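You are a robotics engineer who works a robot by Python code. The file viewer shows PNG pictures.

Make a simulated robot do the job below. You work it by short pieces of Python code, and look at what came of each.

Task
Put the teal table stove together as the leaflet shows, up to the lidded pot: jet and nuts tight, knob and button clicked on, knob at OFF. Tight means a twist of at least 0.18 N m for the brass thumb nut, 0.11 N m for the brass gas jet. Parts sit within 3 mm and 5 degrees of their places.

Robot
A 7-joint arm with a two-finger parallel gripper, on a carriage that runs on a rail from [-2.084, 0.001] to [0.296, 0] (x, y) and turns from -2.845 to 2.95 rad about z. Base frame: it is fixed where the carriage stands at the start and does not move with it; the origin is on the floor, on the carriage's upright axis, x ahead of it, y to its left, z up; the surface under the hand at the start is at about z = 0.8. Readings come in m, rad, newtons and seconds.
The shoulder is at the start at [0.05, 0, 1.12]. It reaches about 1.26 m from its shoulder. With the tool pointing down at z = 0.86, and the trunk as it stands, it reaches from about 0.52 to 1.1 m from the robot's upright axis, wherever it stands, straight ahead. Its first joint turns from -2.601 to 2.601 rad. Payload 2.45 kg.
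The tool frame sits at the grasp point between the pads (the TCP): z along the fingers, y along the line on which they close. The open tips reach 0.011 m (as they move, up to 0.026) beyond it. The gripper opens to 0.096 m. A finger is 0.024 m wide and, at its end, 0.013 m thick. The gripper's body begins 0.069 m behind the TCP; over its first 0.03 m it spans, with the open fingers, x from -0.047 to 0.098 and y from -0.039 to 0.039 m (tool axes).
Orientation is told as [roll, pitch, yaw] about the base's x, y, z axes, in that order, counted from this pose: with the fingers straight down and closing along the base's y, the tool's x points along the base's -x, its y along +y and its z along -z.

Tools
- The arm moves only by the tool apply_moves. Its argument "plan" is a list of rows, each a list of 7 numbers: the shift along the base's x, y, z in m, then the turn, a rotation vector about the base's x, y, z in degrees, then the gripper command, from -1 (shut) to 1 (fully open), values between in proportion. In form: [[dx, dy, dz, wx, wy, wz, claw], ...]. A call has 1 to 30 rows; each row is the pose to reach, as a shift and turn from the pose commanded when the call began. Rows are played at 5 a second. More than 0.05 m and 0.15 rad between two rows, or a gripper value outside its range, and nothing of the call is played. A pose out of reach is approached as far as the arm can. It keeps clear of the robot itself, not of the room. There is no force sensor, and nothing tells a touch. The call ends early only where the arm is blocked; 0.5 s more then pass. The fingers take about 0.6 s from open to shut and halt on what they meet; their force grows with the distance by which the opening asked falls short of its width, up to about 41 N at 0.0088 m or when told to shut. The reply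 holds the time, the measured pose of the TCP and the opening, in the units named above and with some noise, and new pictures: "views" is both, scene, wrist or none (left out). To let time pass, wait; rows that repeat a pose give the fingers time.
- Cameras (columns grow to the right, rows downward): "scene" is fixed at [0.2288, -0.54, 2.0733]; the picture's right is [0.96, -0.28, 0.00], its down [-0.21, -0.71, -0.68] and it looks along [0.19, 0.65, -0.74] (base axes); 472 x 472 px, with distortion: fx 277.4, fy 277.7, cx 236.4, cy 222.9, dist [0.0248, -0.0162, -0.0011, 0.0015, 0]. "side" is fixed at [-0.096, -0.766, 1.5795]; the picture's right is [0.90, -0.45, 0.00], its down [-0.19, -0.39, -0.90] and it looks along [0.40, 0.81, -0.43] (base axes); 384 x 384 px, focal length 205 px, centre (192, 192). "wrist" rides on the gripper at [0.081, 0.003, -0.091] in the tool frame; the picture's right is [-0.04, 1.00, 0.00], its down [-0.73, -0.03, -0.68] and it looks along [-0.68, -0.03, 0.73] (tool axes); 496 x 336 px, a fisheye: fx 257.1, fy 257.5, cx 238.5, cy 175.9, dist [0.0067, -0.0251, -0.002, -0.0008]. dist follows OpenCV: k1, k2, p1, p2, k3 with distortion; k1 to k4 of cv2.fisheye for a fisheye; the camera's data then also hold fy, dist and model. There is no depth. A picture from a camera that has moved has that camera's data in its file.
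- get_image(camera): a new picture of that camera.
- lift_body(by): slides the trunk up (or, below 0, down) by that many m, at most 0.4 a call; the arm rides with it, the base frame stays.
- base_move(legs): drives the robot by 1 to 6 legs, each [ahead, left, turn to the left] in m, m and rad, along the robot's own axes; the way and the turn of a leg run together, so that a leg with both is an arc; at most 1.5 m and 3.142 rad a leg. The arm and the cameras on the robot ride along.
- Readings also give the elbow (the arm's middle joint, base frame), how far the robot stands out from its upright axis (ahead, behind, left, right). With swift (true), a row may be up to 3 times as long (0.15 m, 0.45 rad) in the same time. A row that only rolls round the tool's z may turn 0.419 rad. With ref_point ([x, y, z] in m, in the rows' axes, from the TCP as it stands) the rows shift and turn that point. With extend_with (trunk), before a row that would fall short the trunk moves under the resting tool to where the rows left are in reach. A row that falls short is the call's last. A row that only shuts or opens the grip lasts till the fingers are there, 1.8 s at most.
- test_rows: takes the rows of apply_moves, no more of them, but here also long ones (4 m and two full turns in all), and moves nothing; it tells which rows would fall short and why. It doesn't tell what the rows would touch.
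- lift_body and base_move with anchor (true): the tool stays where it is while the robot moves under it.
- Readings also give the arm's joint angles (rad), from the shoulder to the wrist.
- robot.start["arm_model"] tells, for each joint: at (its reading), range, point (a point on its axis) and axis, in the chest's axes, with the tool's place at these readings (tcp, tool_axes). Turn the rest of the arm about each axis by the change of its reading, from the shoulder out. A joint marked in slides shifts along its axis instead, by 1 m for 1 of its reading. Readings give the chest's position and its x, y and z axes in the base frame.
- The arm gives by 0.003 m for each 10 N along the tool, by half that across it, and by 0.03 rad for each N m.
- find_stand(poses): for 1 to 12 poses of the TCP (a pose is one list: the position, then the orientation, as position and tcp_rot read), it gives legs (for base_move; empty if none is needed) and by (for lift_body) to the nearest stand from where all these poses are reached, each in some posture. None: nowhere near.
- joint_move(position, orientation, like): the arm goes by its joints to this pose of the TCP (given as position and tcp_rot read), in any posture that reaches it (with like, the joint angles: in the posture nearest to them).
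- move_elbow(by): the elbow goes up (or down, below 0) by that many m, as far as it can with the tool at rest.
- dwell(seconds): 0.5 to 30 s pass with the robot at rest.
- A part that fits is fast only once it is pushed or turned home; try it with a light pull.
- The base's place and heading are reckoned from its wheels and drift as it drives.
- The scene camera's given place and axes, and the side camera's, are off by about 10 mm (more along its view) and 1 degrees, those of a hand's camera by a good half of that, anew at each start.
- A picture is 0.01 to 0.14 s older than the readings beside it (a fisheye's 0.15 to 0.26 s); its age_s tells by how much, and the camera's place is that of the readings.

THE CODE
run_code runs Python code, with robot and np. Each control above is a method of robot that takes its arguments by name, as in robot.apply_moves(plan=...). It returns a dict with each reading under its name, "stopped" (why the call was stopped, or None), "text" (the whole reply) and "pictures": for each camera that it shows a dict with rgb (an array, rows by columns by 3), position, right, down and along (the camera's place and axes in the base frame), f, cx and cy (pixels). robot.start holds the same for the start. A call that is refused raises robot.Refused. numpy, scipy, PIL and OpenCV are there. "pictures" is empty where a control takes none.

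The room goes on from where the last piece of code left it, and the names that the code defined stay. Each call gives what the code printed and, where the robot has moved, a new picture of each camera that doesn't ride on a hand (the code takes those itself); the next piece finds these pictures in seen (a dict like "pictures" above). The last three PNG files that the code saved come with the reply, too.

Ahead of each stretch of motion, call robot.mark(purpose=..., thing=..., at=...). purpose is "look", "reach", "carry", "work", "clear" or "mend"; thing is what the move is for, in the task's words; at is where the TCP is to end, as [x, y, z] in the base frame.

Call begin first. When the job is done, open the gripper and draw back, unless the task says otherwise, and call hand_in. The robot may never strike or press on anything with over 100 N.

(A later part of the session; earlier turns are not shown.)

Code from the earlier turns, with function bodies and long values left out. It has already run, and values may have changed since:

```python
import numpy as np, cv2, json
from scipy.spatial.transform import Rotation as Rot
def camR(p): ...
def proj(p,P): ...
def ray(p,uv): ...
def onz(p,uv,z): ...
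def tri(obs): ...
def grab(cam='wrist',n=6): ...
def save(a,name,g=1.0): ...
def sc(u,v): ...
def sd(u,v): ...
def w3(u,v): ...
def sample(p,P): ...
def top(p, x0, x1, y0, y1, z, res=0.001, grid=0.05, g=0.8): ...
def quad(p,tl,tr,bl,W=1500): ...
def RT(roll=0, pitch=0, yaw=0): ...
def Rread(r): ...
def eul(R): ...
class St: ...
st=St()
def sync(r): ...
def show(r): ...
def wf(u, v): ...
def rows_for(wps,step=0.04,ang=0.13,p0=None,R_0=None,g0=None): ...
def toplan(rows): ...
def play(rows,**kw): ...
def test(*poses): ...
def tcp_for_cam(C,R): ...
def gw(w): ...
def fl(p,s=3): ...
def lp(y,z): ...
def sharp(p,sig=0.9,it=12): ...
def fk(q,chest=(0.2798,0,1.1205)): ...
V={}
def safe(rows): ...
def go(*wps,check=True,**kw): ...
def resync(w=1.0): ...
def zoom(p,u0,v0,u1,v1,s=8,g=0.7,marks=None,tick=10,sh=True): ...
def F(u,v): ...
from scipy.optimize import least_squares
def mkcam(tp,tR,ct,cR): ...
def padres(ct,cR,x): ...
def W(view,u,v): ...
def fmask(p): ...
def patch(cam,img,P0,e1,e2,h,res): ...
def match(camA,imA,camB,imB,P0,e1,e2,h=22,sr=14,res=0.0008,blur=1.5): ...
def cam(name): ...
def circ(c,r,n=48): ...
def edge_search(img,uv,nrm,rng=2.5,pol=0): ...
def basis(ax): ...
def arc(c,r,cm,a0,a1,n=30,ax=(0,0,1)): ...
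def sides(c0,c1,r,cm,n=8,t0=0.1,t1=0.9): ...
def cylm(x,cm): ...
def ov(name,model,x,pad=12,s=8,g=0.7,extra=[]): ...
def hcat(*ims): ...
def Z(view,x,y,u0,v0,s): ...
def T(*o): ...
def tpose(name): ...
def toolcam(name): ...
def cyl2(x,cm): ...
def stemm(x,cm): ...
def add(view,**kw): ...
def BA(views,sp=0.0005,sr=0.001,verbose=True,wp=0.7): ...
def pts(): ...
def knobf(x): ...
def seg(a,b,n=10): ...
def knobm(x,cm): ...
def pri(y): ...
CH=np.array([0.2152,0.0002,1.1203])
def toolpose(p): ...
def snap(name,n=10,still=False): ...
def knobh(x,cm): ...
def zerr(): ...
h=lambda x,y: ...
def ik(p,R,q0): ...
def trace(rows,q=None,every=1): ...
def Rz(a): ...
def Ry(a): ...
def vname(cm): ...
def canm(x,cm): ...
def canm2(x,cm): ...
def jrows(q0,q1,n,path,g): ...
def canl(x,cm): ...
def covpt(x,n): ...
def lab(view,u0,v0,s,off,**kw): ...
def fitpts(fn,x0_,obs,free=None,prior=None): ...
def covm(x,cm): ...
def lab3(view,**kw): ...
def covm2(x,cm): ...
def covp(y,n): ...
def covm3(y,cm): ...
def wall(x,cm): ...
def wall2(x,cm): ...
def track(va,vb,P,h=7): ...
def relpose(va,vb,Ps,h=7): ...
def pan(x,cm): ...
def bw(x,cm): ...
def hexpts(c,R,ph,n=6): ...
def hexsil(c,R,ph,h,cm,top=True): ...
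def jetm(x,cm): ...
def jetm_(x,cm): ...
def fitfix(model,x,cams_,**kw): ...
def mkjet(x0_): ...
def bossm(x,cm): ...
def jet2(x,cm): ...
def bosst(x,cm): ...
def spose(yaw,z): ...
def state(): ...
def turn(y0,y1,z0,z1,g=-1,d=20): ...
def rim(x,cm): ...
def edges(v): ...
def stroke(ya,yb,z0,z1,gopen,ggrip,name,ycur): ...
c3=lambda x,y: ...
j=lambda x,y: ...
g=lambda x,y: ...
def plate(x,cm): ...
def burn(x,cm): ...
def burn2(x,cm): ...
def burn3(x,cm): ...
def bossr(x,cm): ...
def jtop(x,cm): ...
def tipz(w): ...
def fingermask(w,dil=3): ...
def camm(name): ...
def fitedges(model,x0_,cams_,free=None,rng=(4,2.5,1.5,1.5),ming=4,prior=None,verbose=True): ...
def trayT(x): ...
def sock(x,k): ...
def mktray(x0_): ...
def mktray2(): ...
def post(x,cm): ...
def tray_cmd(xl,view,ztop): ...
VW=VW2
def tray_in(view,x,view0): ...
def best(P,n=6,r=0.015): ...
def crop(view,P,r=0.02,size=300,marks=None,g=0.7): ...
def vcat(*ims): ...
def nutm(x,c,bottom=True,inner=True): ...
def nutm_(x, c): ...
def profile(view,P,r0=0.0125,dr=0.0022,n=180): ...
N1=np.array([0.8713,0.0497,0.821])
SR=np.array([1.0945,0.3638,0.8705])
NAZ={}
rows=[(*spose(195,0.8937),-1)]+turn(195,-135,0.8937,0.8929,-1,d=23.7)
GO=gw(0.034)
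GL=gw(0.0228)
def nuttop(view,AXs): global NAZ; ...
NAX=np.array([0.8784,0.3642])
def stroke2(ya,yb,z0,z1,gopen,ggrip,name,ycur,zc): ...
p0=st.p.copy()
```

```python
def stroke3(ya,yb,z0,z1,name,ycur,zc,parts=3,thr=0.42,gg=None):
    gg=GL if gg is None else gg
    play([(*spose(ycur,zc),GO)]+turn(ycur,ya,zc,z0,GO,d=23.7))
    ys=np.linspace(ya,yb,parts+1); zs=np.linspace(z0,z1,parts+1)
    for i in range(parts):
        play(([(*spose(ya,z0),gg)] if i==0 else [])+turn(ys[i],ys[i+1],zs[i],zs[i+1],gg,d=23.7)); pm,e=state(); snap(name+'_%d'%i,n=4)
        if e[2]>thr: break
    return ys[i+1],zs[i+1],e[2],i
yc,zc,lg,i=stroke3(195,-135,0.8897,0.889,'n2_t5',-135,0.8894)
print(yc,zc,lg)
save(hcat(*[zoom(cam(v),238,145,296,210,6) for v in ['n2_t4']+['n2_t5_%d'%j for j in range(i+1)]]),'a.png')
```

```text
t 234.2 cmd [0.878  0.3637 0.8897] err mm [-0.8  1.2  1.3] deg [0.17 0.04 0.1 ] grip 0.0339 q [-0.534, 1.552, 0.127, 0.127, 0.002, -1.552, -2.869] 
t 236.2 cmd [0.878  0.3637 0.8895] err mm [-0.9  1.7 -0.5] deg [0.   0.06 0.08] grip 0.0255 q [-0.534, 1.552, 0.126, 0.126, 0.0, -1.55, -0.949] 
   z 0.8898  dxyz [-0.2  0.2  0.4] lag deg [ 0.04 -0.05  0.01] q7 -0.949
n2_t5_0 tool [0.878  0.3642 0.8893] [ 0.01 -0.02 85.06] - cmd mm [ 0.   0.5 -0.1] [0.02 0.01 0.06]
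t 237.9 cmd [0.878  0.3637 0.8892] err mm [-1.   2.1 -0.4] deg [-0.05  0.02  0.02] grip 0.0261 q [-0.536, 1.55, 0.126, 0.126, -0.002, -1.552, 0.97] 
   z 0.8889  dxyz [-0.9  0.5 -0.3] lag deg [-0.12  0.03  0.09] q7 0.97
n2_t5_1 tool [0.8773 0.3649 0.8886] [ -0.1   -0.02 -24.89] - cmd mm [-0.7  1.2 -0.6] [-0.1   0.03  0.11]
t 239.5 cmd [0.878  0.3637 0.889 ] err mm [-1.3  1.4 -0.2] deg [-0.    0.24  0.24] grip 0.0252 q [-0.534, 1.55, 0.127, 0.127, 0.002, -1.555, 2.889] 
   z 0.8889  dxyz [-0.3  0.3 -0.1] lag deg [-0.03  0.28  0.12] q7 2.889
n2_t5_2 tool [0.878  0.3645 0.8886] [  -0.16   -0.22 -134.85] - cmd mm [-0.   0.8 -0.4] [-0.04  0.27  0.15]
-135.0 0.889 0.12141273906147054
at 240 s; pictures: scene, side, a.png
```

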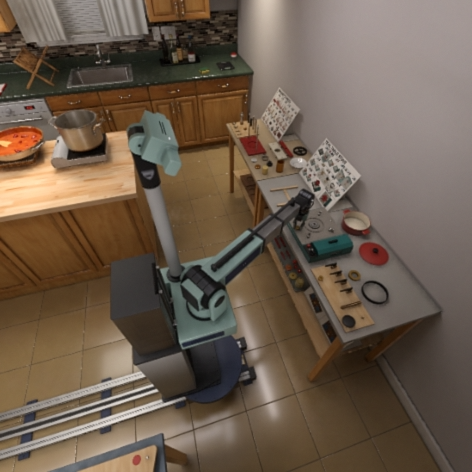

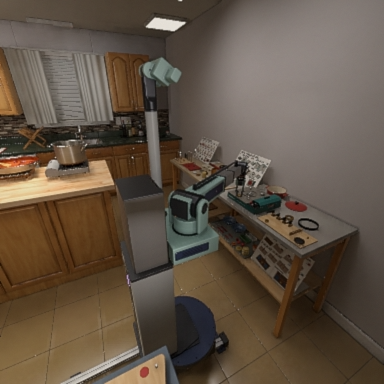

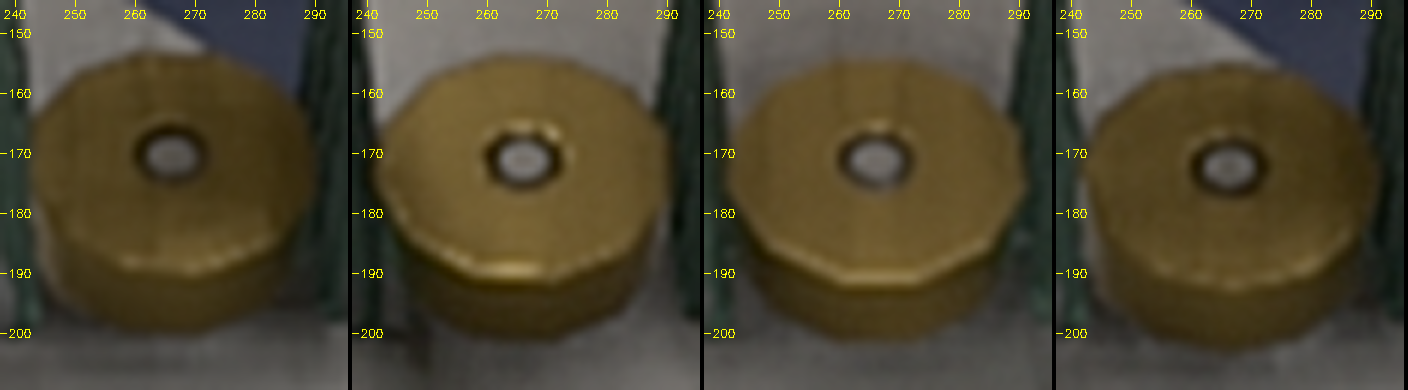

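```python
def facet(view,zt=0.871):
    global NAZ
    c=camm(view); tp,tR=tpose(view); yaw=eul(tR)[2]
    # centre from the outline
    best_=None
    im=c['rgb'].astype(np.float32)
    NAZ={}
    x=fitedges(nutm_,[NAX[0],NAX[1],zt,0.0131,0,0.0085],[c],free=[0,1,3],rng=(3,2,1.2),verbose=False)
    a=np.linspace(0,2*np.pi,360,endpoint=False); rr=np.linspace(x[3]-0.0016,x[3]+0.0016,41)
    Pw=np.stack([x[0]+np.outer(np.cos(a),rr),x[1]+np.outer(np.sin(a),rr),np.full((360,41),zt)],-1)
    s=sample(c,Pw); az=np.arctan2(c['position'][1]-x[1],c['position'][0]-x[0])
    from scipy.ndimage import gaussian_filter1d
    out=[]
    for nm,ok,S in [('far',np.cos(a-az)<-0.45,(s[...,0]-s[...,2])/(s.sum(-1)+1)),('near',np.cos(a-az)>0.45,np.log(s.mean(-1)+5))]:
        g=np.maximum(-gaussian_filter1d(S,3,axis=1,order=1),0); w=np.maximum(g-0.5*g.max(1,keepdims=True),0)+1e-12; r=(w*rr).sum(1)/w.sum(1)
        A_=np.c_[np.ones(360),np.cos(a),np.sin(a),np.cos(2*a),np.sin(2*a),np.cos(12*a),np.sin(12*a)][ok]
        k=np.linalg.lstsq(A_,r[ok],rcond=None)[0]; v=np.degrees(np.arctan2(k[6],k[5]))/12%30
        out.append('%s amp %.2f vertex %.1f (in tool %.1f)'%(nm,1000*np.hypot(k[5],k[6]),v,(v-yaw)%30))
    print(view,'yaw %.1f'%yaw,'w',V[view]['r']['grip_width'],out)
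for v,z in [('n2_in2',0.875),('n2_t1',0.8744),('n2_t2',0.8735),('n2_t3',0.8725),('n2_t4',0.8715),('n2_t5_0',0.871),('n2_t5_1',0.871),('n2_t5_2',0.871)]: facet(v,z)
print([(k,V[k]['r']['grip_width'],round((V[k]['g']+1)*0.048,4),np.round(np.degrees(Rot.from_matrix(toolpose(V[k])[1]@V[k]['cR'].T).as_rotvec())[2],2)) for k in V if k.startswith('jet_')])
```

```text
n2_in2 yaw -165.1 w 0.025 ['far amp 0.21 vertex 10.3 (in tool 25.4)', 'near amp 0.08 vertex 3.8 (in tool 19.0)']
n2_t1 yaw -134.8 w 0.0248 ['far amp 0.15 vertex 6.9 (in tool 21.7)', 'near amp 0.22 vertex 15.7 (in tool 0.5)']
n2_t2 yaw -135.3 w 0.0241 ['far amp 0.03 vertex 1.6 (in tool 17.0)', 'near amp 0.23 vertex 19.2 (in tool 4.5)']
n2_t3 yaw -135.3 w 0.0242 ['far amp 0.14 vertex 5.9 (in tool 21.2)', 'near amp 0.24 vertex 17.8 (in tool 3.0)']
n2_t4 yaw -135.0 w 0.0239 ['far amp 0.07 vertex 19.6 (in tool 4.6)', 'near amp 0.25 vertex 21.2 (in tool 6.3)']
n2_t5_0 yaw 85.1 w 0.0255 ['far amp 0.05 vertex 5.3 (in tool 10.3)', 'near amp 0.09 vertex 29.8 (in tool 4.7)']
n2_t5_1 yaw -24.9 w 0.0261 ['far amp 0.13 vertex 19.2 (in tool 14.0)', 'near amp 0.18 vertex 17.9 (in tool 12.8)']
n2_t5_2 yaw -134.9 w 0.0252 ['far amp 0.15 vertex 10.9 (in tool 25.7)', 'near amp 0.26 vertex 14.9 (in tool 29.7)']
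[('jet_grip', 0.0239, 0.0, np.float64(0.06)), ('jet_hov', 0.0239, 0.0, np.float64(-0.06)), ('jet_in', 0.0239, 0.0, np.float64(-0.06)), ('jet_t1', 0.0239, 0.0, np.float64(0.15)), ('jet_t2', 0.0239, 0.019, np.float64(0.27)), ('jet_t3', 0.0239, 0.019, np.float64(0.17)), ('jet_pull', 0.0239, 0.019, np.float64(0.02)), ('jet_s2', 0.023, 0.021, np.float64(0.09)), ('jet_s3', 0.0222, 0.0205, np.float64(-0.06)), ('jet_s4', 0.0222, 0.0205, np.float64(0.01)), ('jet_s5', 0.0228, 0.0195, np.float64(-0.14)), ('jet_s6', 0.0227, 0.0195, np.float64(-0.18)), ('jet_f0', 0.0233, 0.016, np.float64(0.09)), ('jet_f1', 0.0225, 0.016, np.float64(0.74)), ('jet_done', 0.0339, 0.034, np.float64(-0.17))]
at 240 s; pictures: none, as the robot has not moved
```

```python
def studdepth(view):
    a=V[view]['rgb'][::-1,::-1].astype(np.float32); sub=a[158:188,252:280]
    up=cv2.resize(sub,None,fx=8,fy=8,interpolation=cv2.INTER_CUBIC); vv,uu=np.mgrid[0:240,0:224]; vv=(vv+.5)/8-.5+158; uu=(uu+.5)/8-.5+252
    # model: brass + dark ellipse + grey ellipse clipped by hole
    from scipy.special import erf
    vv,uu=np.mgrid[158:188,252:280]
    Y=sub.mean(2); m=Y<np.percentile(Y,8); v0=vv[m].mean()+1.5; u0=uu[m].mean()
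    def mod(x):
        S=4; v,u=np.mgrid[0:30*S,0:28*S]; v=(v+.5)/S-.5+158; u=(u+.5)/S-.5+252
        sd=lambda cu,cv,ru,rv:0.5*(1+np.tanh((1-np.hypot((u-cu)/ru,(v-cv)/rv))*rv*4))
        H=sd(x[0],x[1],x[2],x[2]*0.76); T_=sd(x[0],x[1]+x[3],x[4],x[4]*0.76)
        T_=T_*(H if x[3]>0 else 1)
        B=[np.ones_like(H),H*(1-T_),T_,(v-173)/15,(u-266)/15]
        return np.stack([cv2.GaussianBlur(b,(0,0),0.8*S).reshape(30,S,28,S).mean((1,3)) for b in B],-1).reshape(-1,5)
    def f(x):
        A_=mod(x); y=sub.reshape(-1,3); w=(np.hypot((uu-x[0])/10,(vv-x[1])/8.5)<1).ravel()*1.0 if False else W_
        k=np.linalg.lstsq(A_*w[:,None],y*w[:,None],rcond=None)[0]; return ((A_@k-y)*w[:,None]).ravel()
    W_=(np.hypot((uu-u0)/10,(vv-v0)/9)<1).ravel()*1.0
    bs=min([least_squares(f,[u0,v0+dv,6.2,d0,4.6],diff_step=None,x_scale=1,method='lm') for d0 in (0.3,2.5) for dv in (-1,0.5)],key=lambda s:s.cost)
    print(view,np.round(bs.x,2)); return bs.x
for v in ['n2_in2','n2_t1','n2_t2','n2_t3','n2_t4','n2_t5_0','n2_t5_1','n2_t5_2']: studdepth(v)
ims=[zoom(cam(v),238,147,296,207,8,0.55) for v in ['n2_t3','n2_t4','n2_t5_0','n2_t5_1','n2_t5_2','n2_t2']]
save(vcat(hcat(*ims[:3]),hcat(*ims[3:])),'a.png')
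```

```text
n2_in2 [266.21 176.31   6.44   4.31   4.46]
n2_t1 [266.33 176.45   6.28   3.11   3.96]
n2_t2 [266.38 169.62   6.26   3.01   4.64]
n2_t3 [266.35 170.86   6.46   1.32   4.22]
n2_t4 [266.18 170.31   6.65   0.31   4.01]
n2_t5_0 [266.06 171.61   6.65  -0.28   3.95]
n2_t5_1 [266.19 171.42   6.51   0.02   3.87]
n2_t5_2 [266.45 172.89   6.74  -0.55   4.08]
at 240 s; pictures: a.png
```

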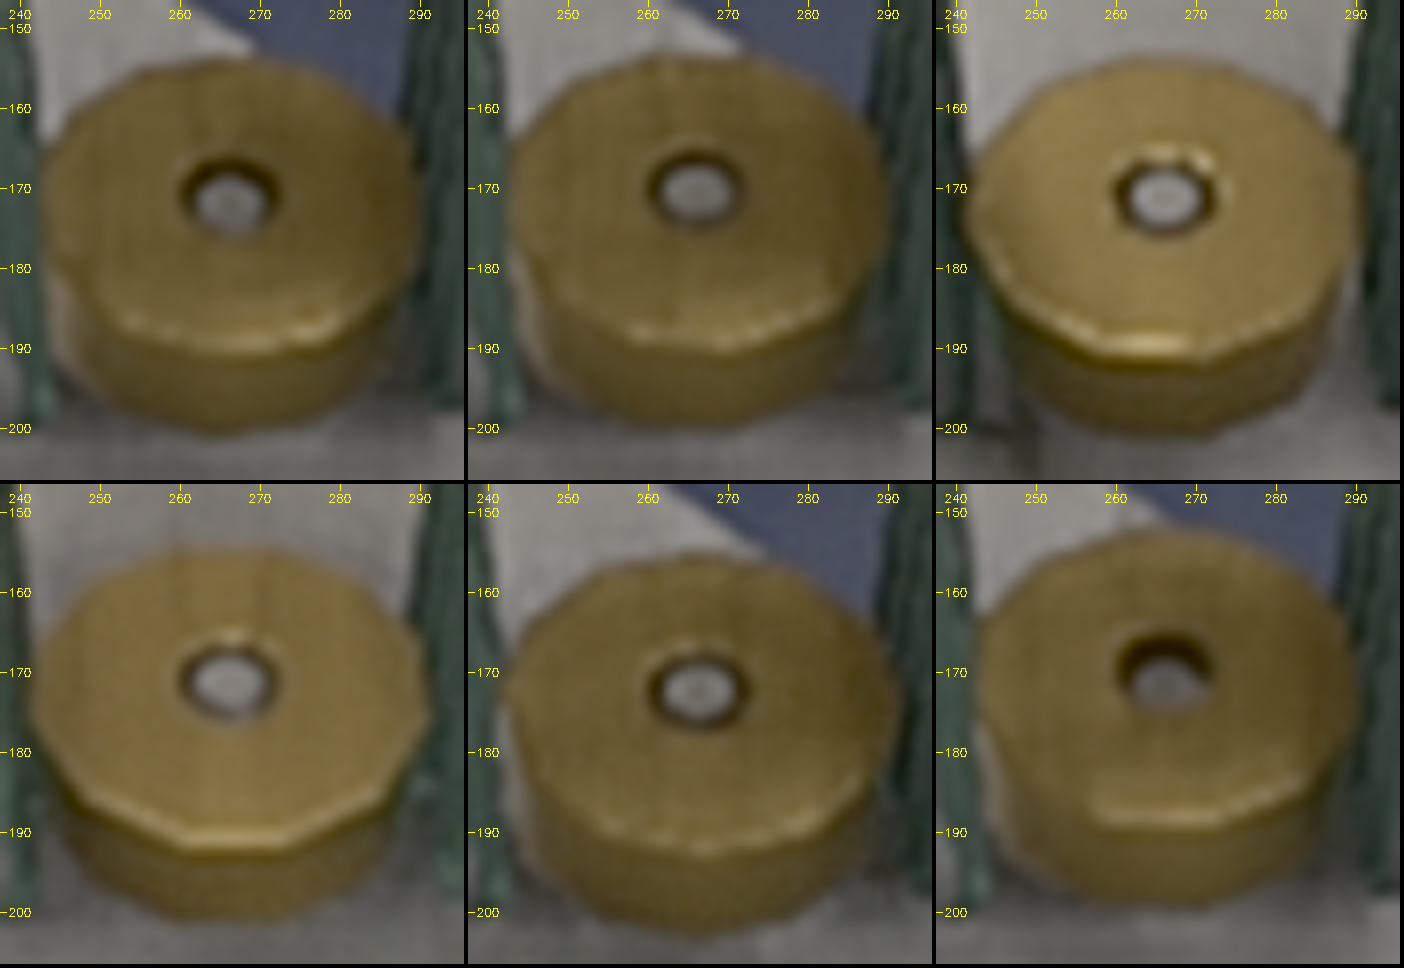

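```python
def lagz(n=4):
    L=[]
    for i in range(n):
        r=robot.get_image(camera='wrist') 
        if 'joint angles' not in r: r=st.r
        p,R=fk(r['joint angles'],CH); L.append([np.degrees(Rot.from_matrix(R@st.R.T).as_rotvec())[2],np.degrees(Rot.from_matrix(Rread(r)@st.R.T).as_rotvec())[2],r['joint angles'][6],r['grip_width']])
    L=np.array(L); print('   lag fk/read/q7/width',np.round(L.mean(0),4)); return L.mean(0)
GF=gw(0.0203); z=0.889
play([(*spose(-135,z),GO)]+turn(-135,-37.5,z,z,GO,d=23.7))
play([(*spose(-37.5,z),GF)]); snap('n2_f0'); l0=lagz()
play(turn(-37.5,-51.5,z,z,GF,d=4)); snap('n2_f1'); l1=lagz()
print('q7 moved deg',np.degrees(l1[2]-l0[2]))
ims=[zoom(cam(v),238,147,296,207,8,0.55) for v in ['n2_f0','n2_f1']]
save(hcat(*ims),'a.png')
for v in ['n2_f0','n2_f1']: facet(v,0.871); studdepth(v)
```

```text
t 241.8 cmd [0.878  0.3637 0.889 ] err mm [0.3 1.7 0.9] deg [-0.29  0.    0.37] grip 0.0342 q [-0.536, 1.552, 0.127, 0.127, -0.003, -1.552, 1.189] 
t 242.5 cmd [0.878  0.3637 0.889 ] err mm [0.2 1.6 0.9] deg [-0.12 -0.06 -0.26] grip 0.0261 q [-0.536, 1.552, 0.126, 0.126, -0.003, -1.552, 1.196] 
n2_f0 tool [0.8781 0.3646 0.89  ] [ -0.07  -0.17 -37.71] - cmd mm [0.1 0.9 1. ] [-0.16 -0.09 -0.21]
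   lag fk/read/q7/width [-0.3162 -0.258   1.196   0.0261]
t 243.8 cmd [0.878  0.3637 0.889 ] err mm [0.8 1.1 0.9] deg [-0.25 -0.05  0.33] grip 0.0244 q [-0.536, 1.552, 0.126, 0.126, -0.002, -1.55, 1.431] 
n2_f1 tool [0.878  0.3647 0.8896] [  0.02  -0.15 -51.23] - cmd mm [0.  1.  0.6] [-0.11 -0.11  0.27]
   lag fk/read/q7/width [0.2183 0.3346 1.431  0.0244]
q7 moved deg 13.464508185574351
n2_f0 yaw -37.7 w 0.0261 ['far amp 0.16 vertex 13.6 (in tool 21.3)', 'near amp 0.12 vertex 12.8 (in tool 20.6)']
n2_f0 [266.23 171.94   6.16   0.37   4.27]
n2_f1 yaw -51.2 w 0.0244 ['far amp 0.07 vertex 9.5 (in tool 0.7)', 'near amp 0.19 vertex 12.5 (in tool 3.7)']
n2_f1 [266.21 171.56   6.57  -0.26   3.83]
at 244 s; pictures: scene, side, a.png
```

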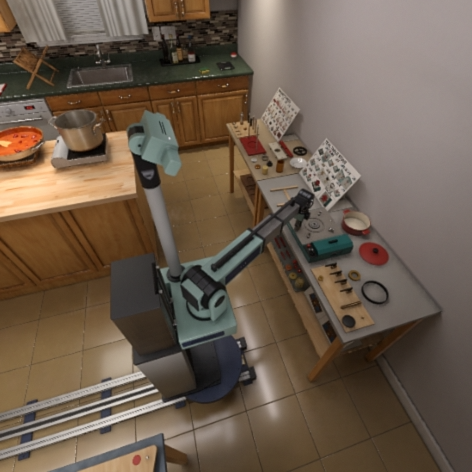

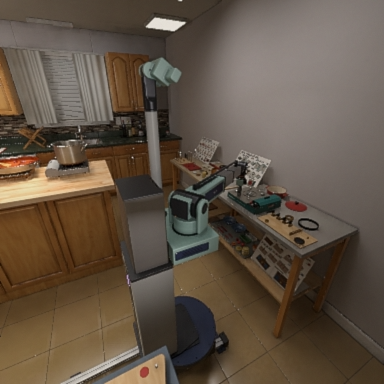

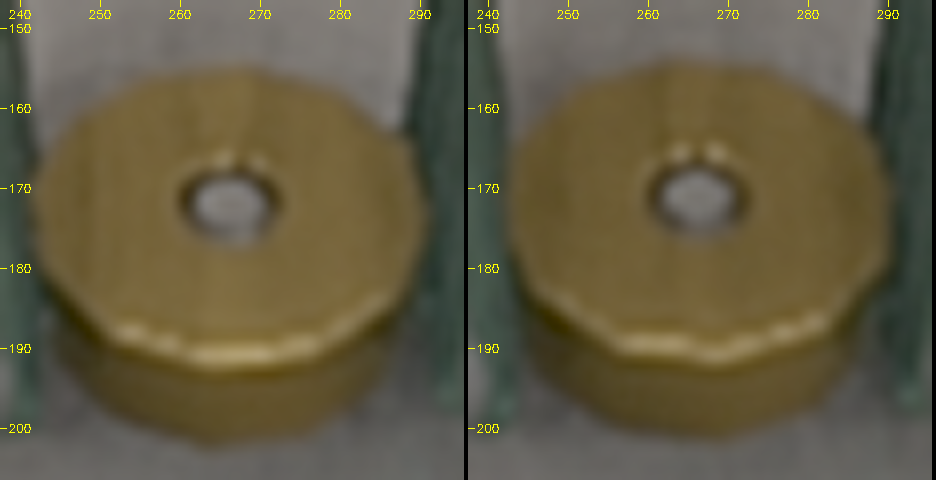

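```python
play(turn(-51.5,-61.5,z,z,GF,d=3.4)); snap('n2_f2'); l2=lagz(); state()
print('q7 moved deg',np.degrees(l2[2]-l0[2]),'of 24')
ims=[zoom(cam(v),238,147,296,207,8,0.55) for v in ['n2_f1','n2_f2']]
save(hcat(*ims),'a.png')
for v in ['n2_f2']: facet(v,0.871); studdepth(v)
```

```text
t 244.8 cmd [0.878  0.3637 0.889 ] err mm [0.9 1.  0.8] deg [-0.05 -0.03  0.77] grip 0.0244 q [-0.536, 1.552, 0.126, 0.126, 0.0, -1.552, 1.599] 
n2_f2 tool [0.878  0.3646 0.8897] [ -0.02  -0.03 -60.79] - cmd mm [-0.   0.9  0.7] [-0.03  0.01  0.71]
   lag fk/read/q7/width [0.5903 0.7665 1.599  0.0244]
   z 0.8901  dxyz [-0.1  0.4  1.1] lag deg [-0.02 -0.01  0.65] q7 1.599
q7 moved deg 23.09019914377218 of 24
n2_f2 yaw -60.8 w 0.0244 ['far amp 0.06 vertex 16.2 (in tool 16.9)', 'near amp 0.14 vertex 9.7 (in tool 10.5)']
n2_f2 [266.01 171.67   6.5   -0.07   3.83]
at 245 s; pictures: scene, side, a.png
```

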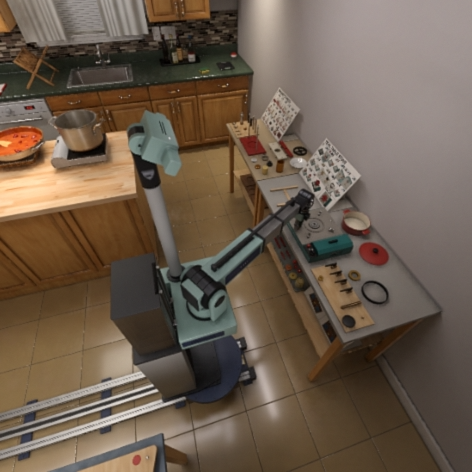

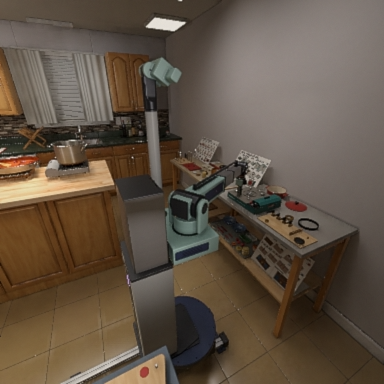

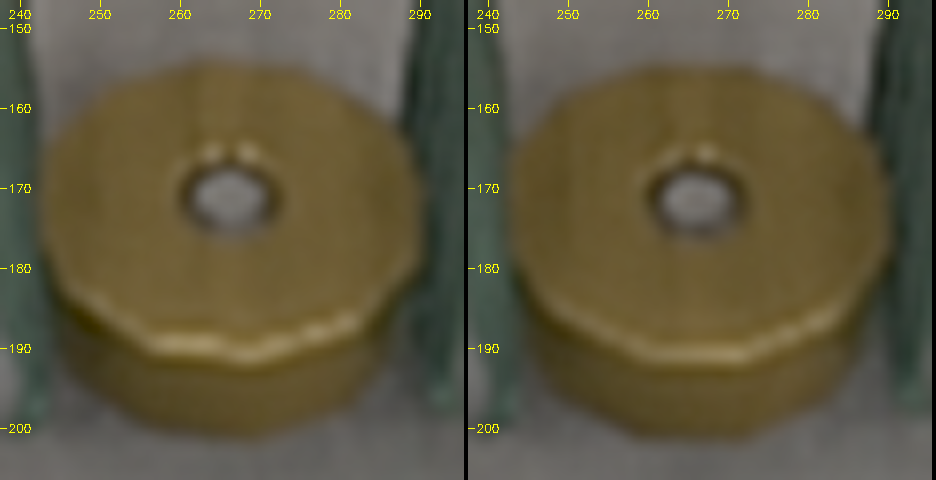

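```python
add('n2_pre',nut1=(1251,598),nut2=(800,527))
for o in best(np.array([0.96,0.03,0.84]),24): print(o)
ims=[crop(v,[0.96,0.035,0.835],r=0.075,size=700) for v in ['btn_grip','kn_hov','sh_pre','C']]
save(vcat(hcat(*ims[:2]),hcat(*ims[2:])),'a.png')
ims=[crop(v,[0.96,0.035,0.835],r=0.075,size=700) for v in ['jet_grip','B','cov_hov','n2_pre']]
save(vcat(hcat(*ims[:2]),hcat(*ims[2:])),'b.png')
```

```text
(np.float64(0.191), 'jet_grip', True, 21, -2, [14, 137])
(np.float64(0.201), 'btn_grip', True, 23, -153, [135, 71])
(np.float64(0.206), 'n2_grip', False, 22, 168, [473, 115])
(np.float64(0.206), 'n2_pre', False, 22, 168, [473, 114])
(np.float64(0.208), 'sh_grip', False, 30, -126, [54, 158])
(np.float64(0.216), 'kn_grip', False, 16, 170, [118, 159])
(np.float64(0.224), 'C', True, 35, -145, [122, 136])
(np.float64(0.23), 'kn_hov', True, 21, 171, [129, 174])
(np.float64(0.236), 'sh_pre', True, 38, -130, [85, 179])
(np.float64(0.24), 'cov_in4', False, 41, 101, [474, 246])
(np.float64(0.241), 'cov_in2', False, 41, 102, [475, 248])
(np.float64(0.241), 'cov_in3', False, 41, 102, [473, 246])
(np.float64(0.242), 'cov_in', True, 41, 102, [474, 250])
(np.float64(0.252), 'cov_hov', True, 43, 101, [464, 259])
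(np.float64(0.255), 'B', True, 41, 129, [410, 182])
(np.float64(0.259), 'can_done', True, 47, 112, [434, 258])
(np.float64(0.294), 'btn_press', False, 26, 130, [444, 118])
(np.float64(0.295), 'btn_pull', False, 26, 130, [444, 119])
(np.float64(0.296), 'btn_in2', False, 27, 130, [443, 120])
(np.float64(0.299), 'btn_in', True, 28, 129, [443, 127])
(np.float64(0.303), 'btn_hov', True, 30, 130, [435, 133])
(np.float64(0.366), 'tr_seat', False, 20, 107, [366, 53])
(np.float64(0.37), 'tr_in', False, 22, 107, [365, 60])
(np.float64(0.373), 'tr_hov2', False, 23, 107, [365, 65])
at 245 s; pictures: a.png, b.png
```

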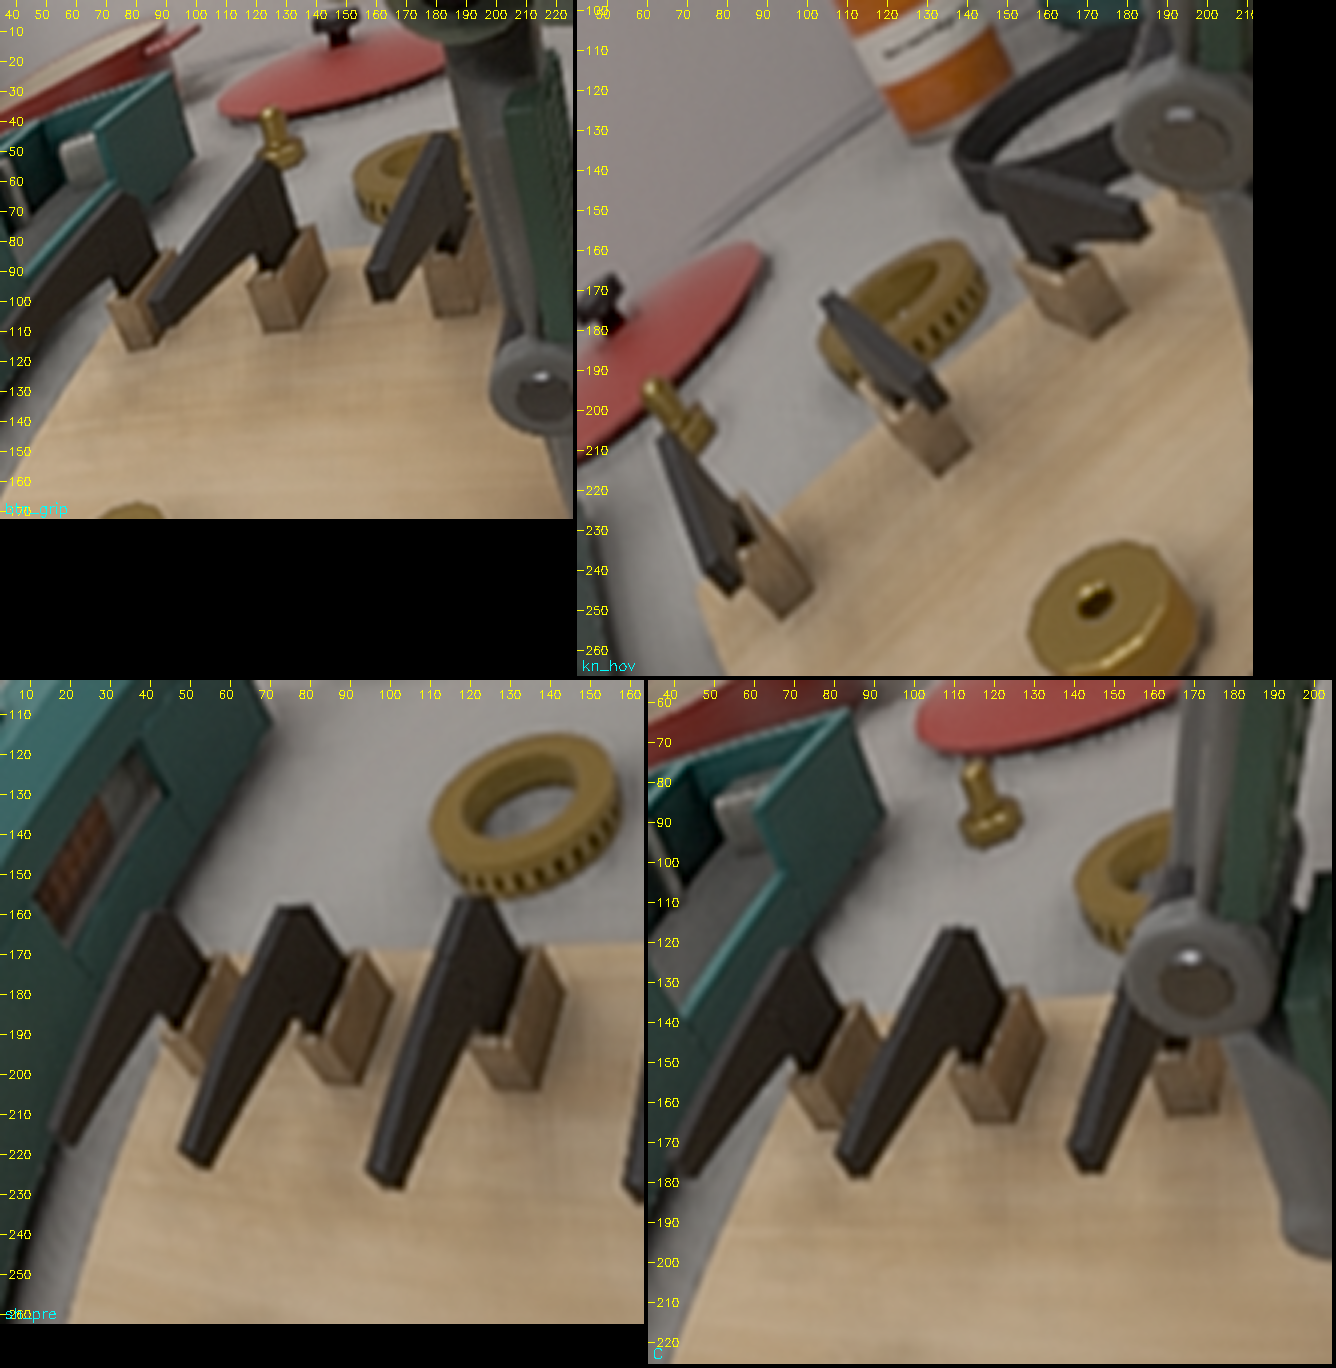

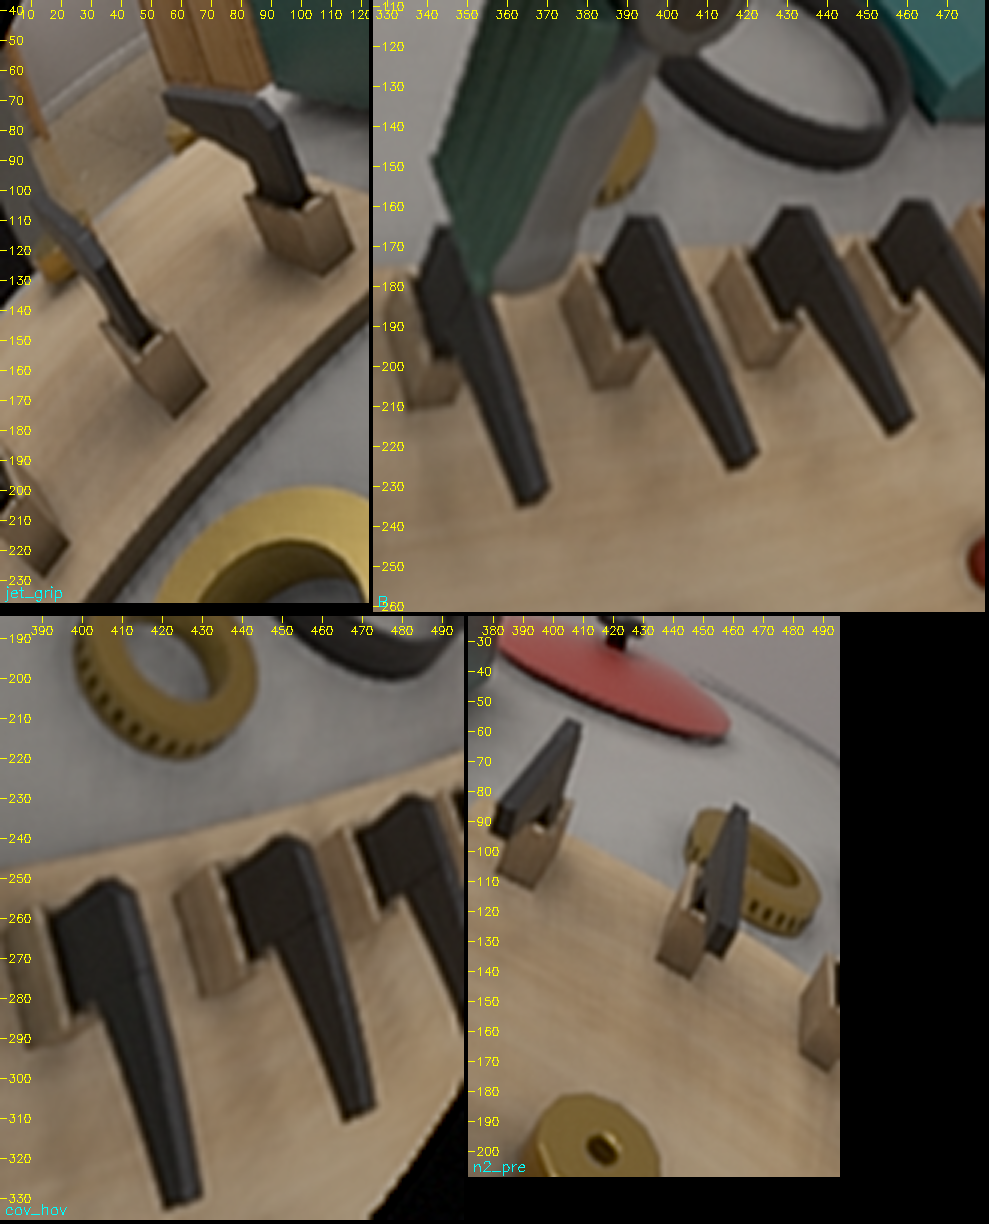

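```python
VW2=VW+['n2_pre']; ct,cR,cs,PT=BA(VW2,verbose=False); VW=VW2; print(ct,PT['nut1'])
T(('C',F(84.5,172)),('sh_pre',F(51,218)),('B',F(419.5,221)),('n2_pre',F(456,126)),('kn_hov',F(131,194)))
T(('C',F(111,117)),('sh_pre',F(76,158)),('B',F(393,163)),('n2_pre',F(461,85)),('kn_hov',F(106,171)))
```

```text
[ 0.0854  0.008  -0.083 ] [0.8713 0.0498 0.8213]
[0.9148 0.0447 0.8465] [[-0.5, -0.8], [-0.3, -0.4], [0.5, -0.4], [-1.1, 0.1], [1.6, 0.4]]
[0.9775 0.0448 0.8485] [[-0.1, 0.6], [0.4, 0.5], [-1.1, 0.5], [-0.6, -1.2], [0.6, -2.0]]
at 245 s; pictures: none, as the robot has not moved
```

```python
robot.mark(purpose='clear',thing='brass thumb nut',at=[0.878,0.3637,0.92])
gN=gw(0.038)
go((None,None,gN)); 
go((st.p+[0,0,0.03],RT(0,0,-57),gN,0.02)); snap('n2_done')
pg=np.r_[N1[:2],0.8378]+[0,-0.0004,0]
robot.mark(purpose='reach',thing='brass thumb nut',at=list(map(float,pg)))
go(([0.876,0.32,0.935],RT(0,0,-42),gN),([0.872,0.09,0.935],RT(0,0,6),gN),([0.8713,0.0495,0.905],RT(0,0,20),gN),([0.8713,0.0493,0.86],RT(0,0,22.5),gN,0.025),(pg,RT(0,0,22.5),gN,0.011),ang=0.145)
snap('n1_pre',still=True); state()
save(fl(sharp(V['n2_done'])),'a.png',0.7)
save(fl(sharp(V['n1_pre'])),'b.png',0.7)
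```

```text
t 245.5 cmd [0.878  0.3637 0.889 ] err mm [-2.1  2.   1. ] deg [0.02 0.08 0.14] grip 0.0381 q [-0.536, 1.55, 0.126, 0.126, 0.0, -1.552, 1.609] 
t 246.5 cmd [0.878  0.3637 0.919 ] err mm [-1.7  1.7  0.5] deg [ 0.09 -0.14 -0.01] grip 0.0381 q [-0.536, 1.593, 0.126, 0.126, 0.0, -1.592, 1.532] 
n2_done tool [0.8768 0.3649 0.9193] [  0.12   0.01 -57.03] - cmd mm [-1.2  1.2  0.3] [ 0.07 -0.09 -0.03]
t 249.9 cmd [0.8713 0.0493 0.8378] err mm [-1.4  0.3  0.1] deg [-0.08 -0.1   0.19] grip 0.0381 q [-0.08, 1.463, 0.075, 0.075, -0.002, -1.463, -0.312] 
n1_pre tool [0.8703 0.0497 0.8379] [-0.11 -0.04 22.57] - cmd mm [-1.   0.4  0.1] [-0.09 -0.07  0.07]
   z 0.8380  dxyz [-1.4 -0.5  0.2] lag deg [-0.1  -0.04  0.  ] q7 -0.312
at 250 s; pictures: scene, side, a.png, b.png
```

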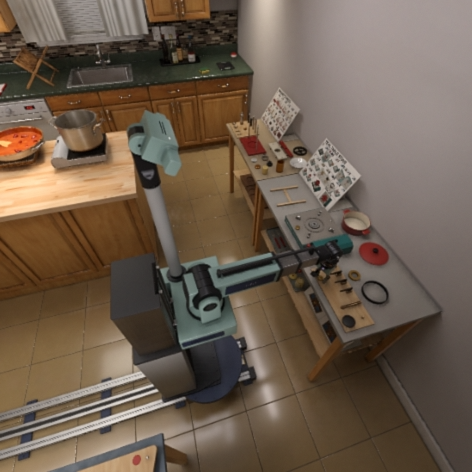

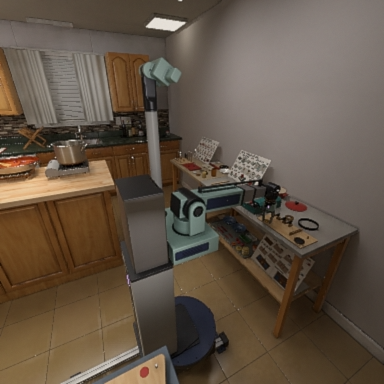

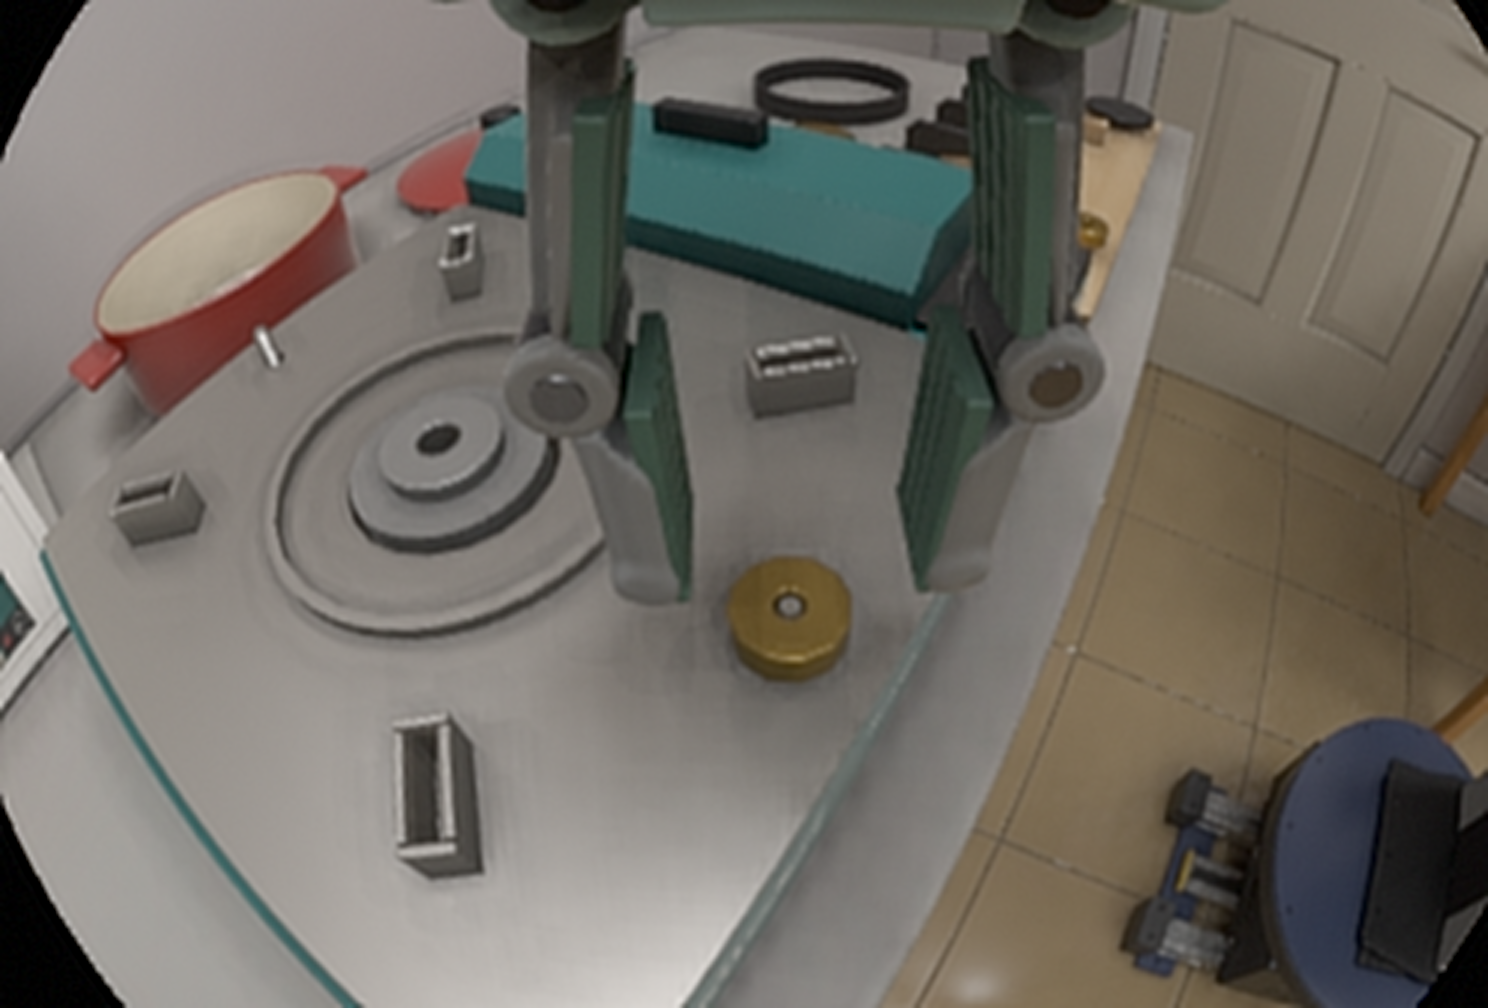

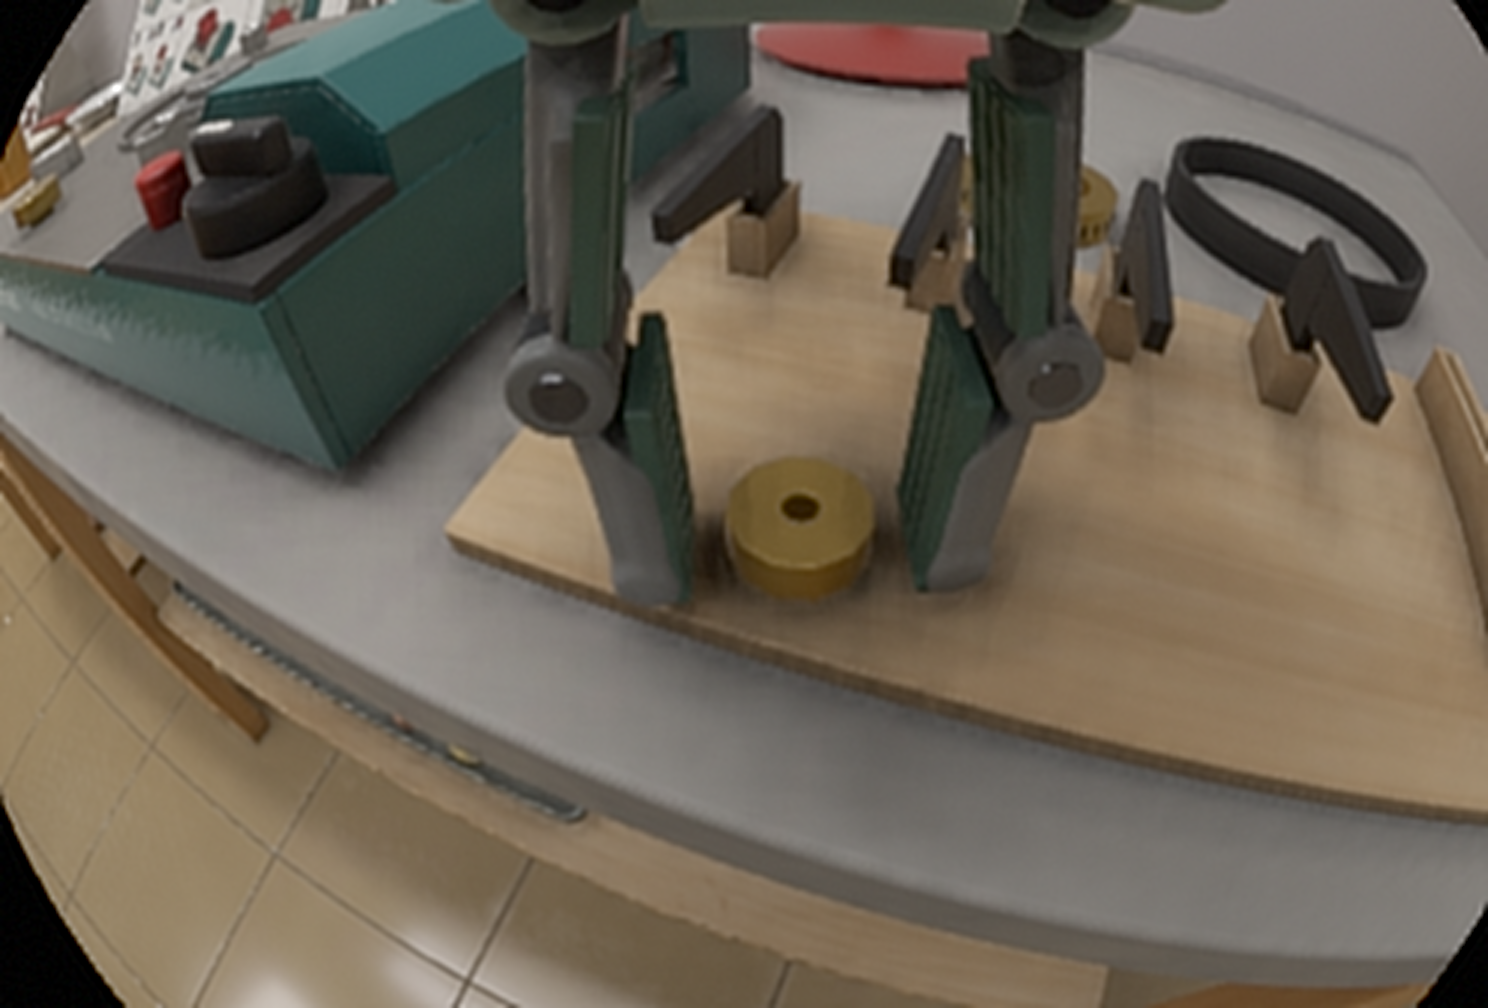

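```python
go((None,None,-1)); snap('n1_grip')
def holefit(view,u0=266.2,v0=170):
    a=V[view]['rgb'][::-1,::-1].astype(np.float32).mean(2); s=a[int(v0)-9:int(v0)+10,int(u0)-10:int(u0)+12]
    w=np.clip((np.median(s)*0.75-s),0,np.median(s)*0.25); vv,uu=np.mgrid[int(v0)-9:int(v0)+10,int(u0)-10:int(u0)+12]
    return (w*uu).sum()/w.sum(),(w*vv).sum()/w.sum()
def intool(view,uv,zt):
    c=cam(view); tp,tR=tpose(view); d=tR.T@ray(c,np.array(F(*uv),float)); o=tR.T@(c['position']-tp); return o+d*(zt-o[2])/d[2]
print(holefit('n2_grip',266,176),holefit('n1_grip'))
hT=intool('n1_grip',holefit('n1_grip'),0.0169); print(hT,st.r['grip_width'])
off=float(hT[0]); AX=np.r_[SR[:2],0]+[0,-0.0006,0]
YA=188; ph,Rh=spose(YA,0.9075)
robot.mark(purpose='carry',thing='brass thumb nut',at=list(map(float,ph)))
go(([0.8715,0.050,0.862],RT(0,0,24),-1,0.025),([0.885,0.068,0.915],RT(0,0,42),-1),([0.925,0.125,0.948],RT(0,0,67),-1),([1.03,0.272,0.95],RT(0,0,138),-1),([1.088,0.355,0.93],RT(0,0,172),-1),(ph,Rh,-1,0.009),ang=0.145)
snap('n1_hov',still=True); state()
save(fl(sharp(V['n1_hov'])),'a.png',0.7)
save(crop('n1_hov',[SR[0],SR[1],0.875],r=0.028,size=900,marks=[circ(SR,0.0025,20),circ(np.r_[SR[:2],0.856],0.0025,20),circ(np.r_[SR[:2],0.856],0.0036,20)]),'b.png')
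```

```text
t 250.9 cmd [0.8713 0.0493 0.8378] err mm [-1.4  0.3  0.2] deg [-0.08 -0.1   0.07] grip 0.024 q [-0.08, 1.463, 0.075, 0.075, -0.002, -1.463, -0.312] 
n1_grip tool [0.8703 0.0497 0.8379] [-0.11 -0.03 22.57] - cmd mm [-1.   0.4  0.1] [-0.09 -0.07  0.07]
(np.float64(266.07752541732657), np.float64(175.97559164831455)) (np.float64(266.249408477061), np.float64(169.14404186102692))
[-0.0007 -0.0001  0.0169] 0.024
t 256.5 cmd [1.0952 0.3633 0.9075] err mm [-1.1  0.5 -0.9] deg [0.05 0.06 0.06] grip 0.024 q [-0.41, 1.574, 0.223, 0.223, 0.002, -1.574, -2.869] 
n1_hov tool [1.0946 0.3642 0.9058] [  -0.09   -0.03 -172.02] - cmd mm [-0.6  0.9 -1.7] [ 0.08  0.04 -0.02]
   z 0.9062  dxyz [-0.6  0.5 -1.3] lag deg [ 0.09  0.05 -0.03] q7 -2.868
at 257 s; pictures: scene, side, a.png, b.png
```

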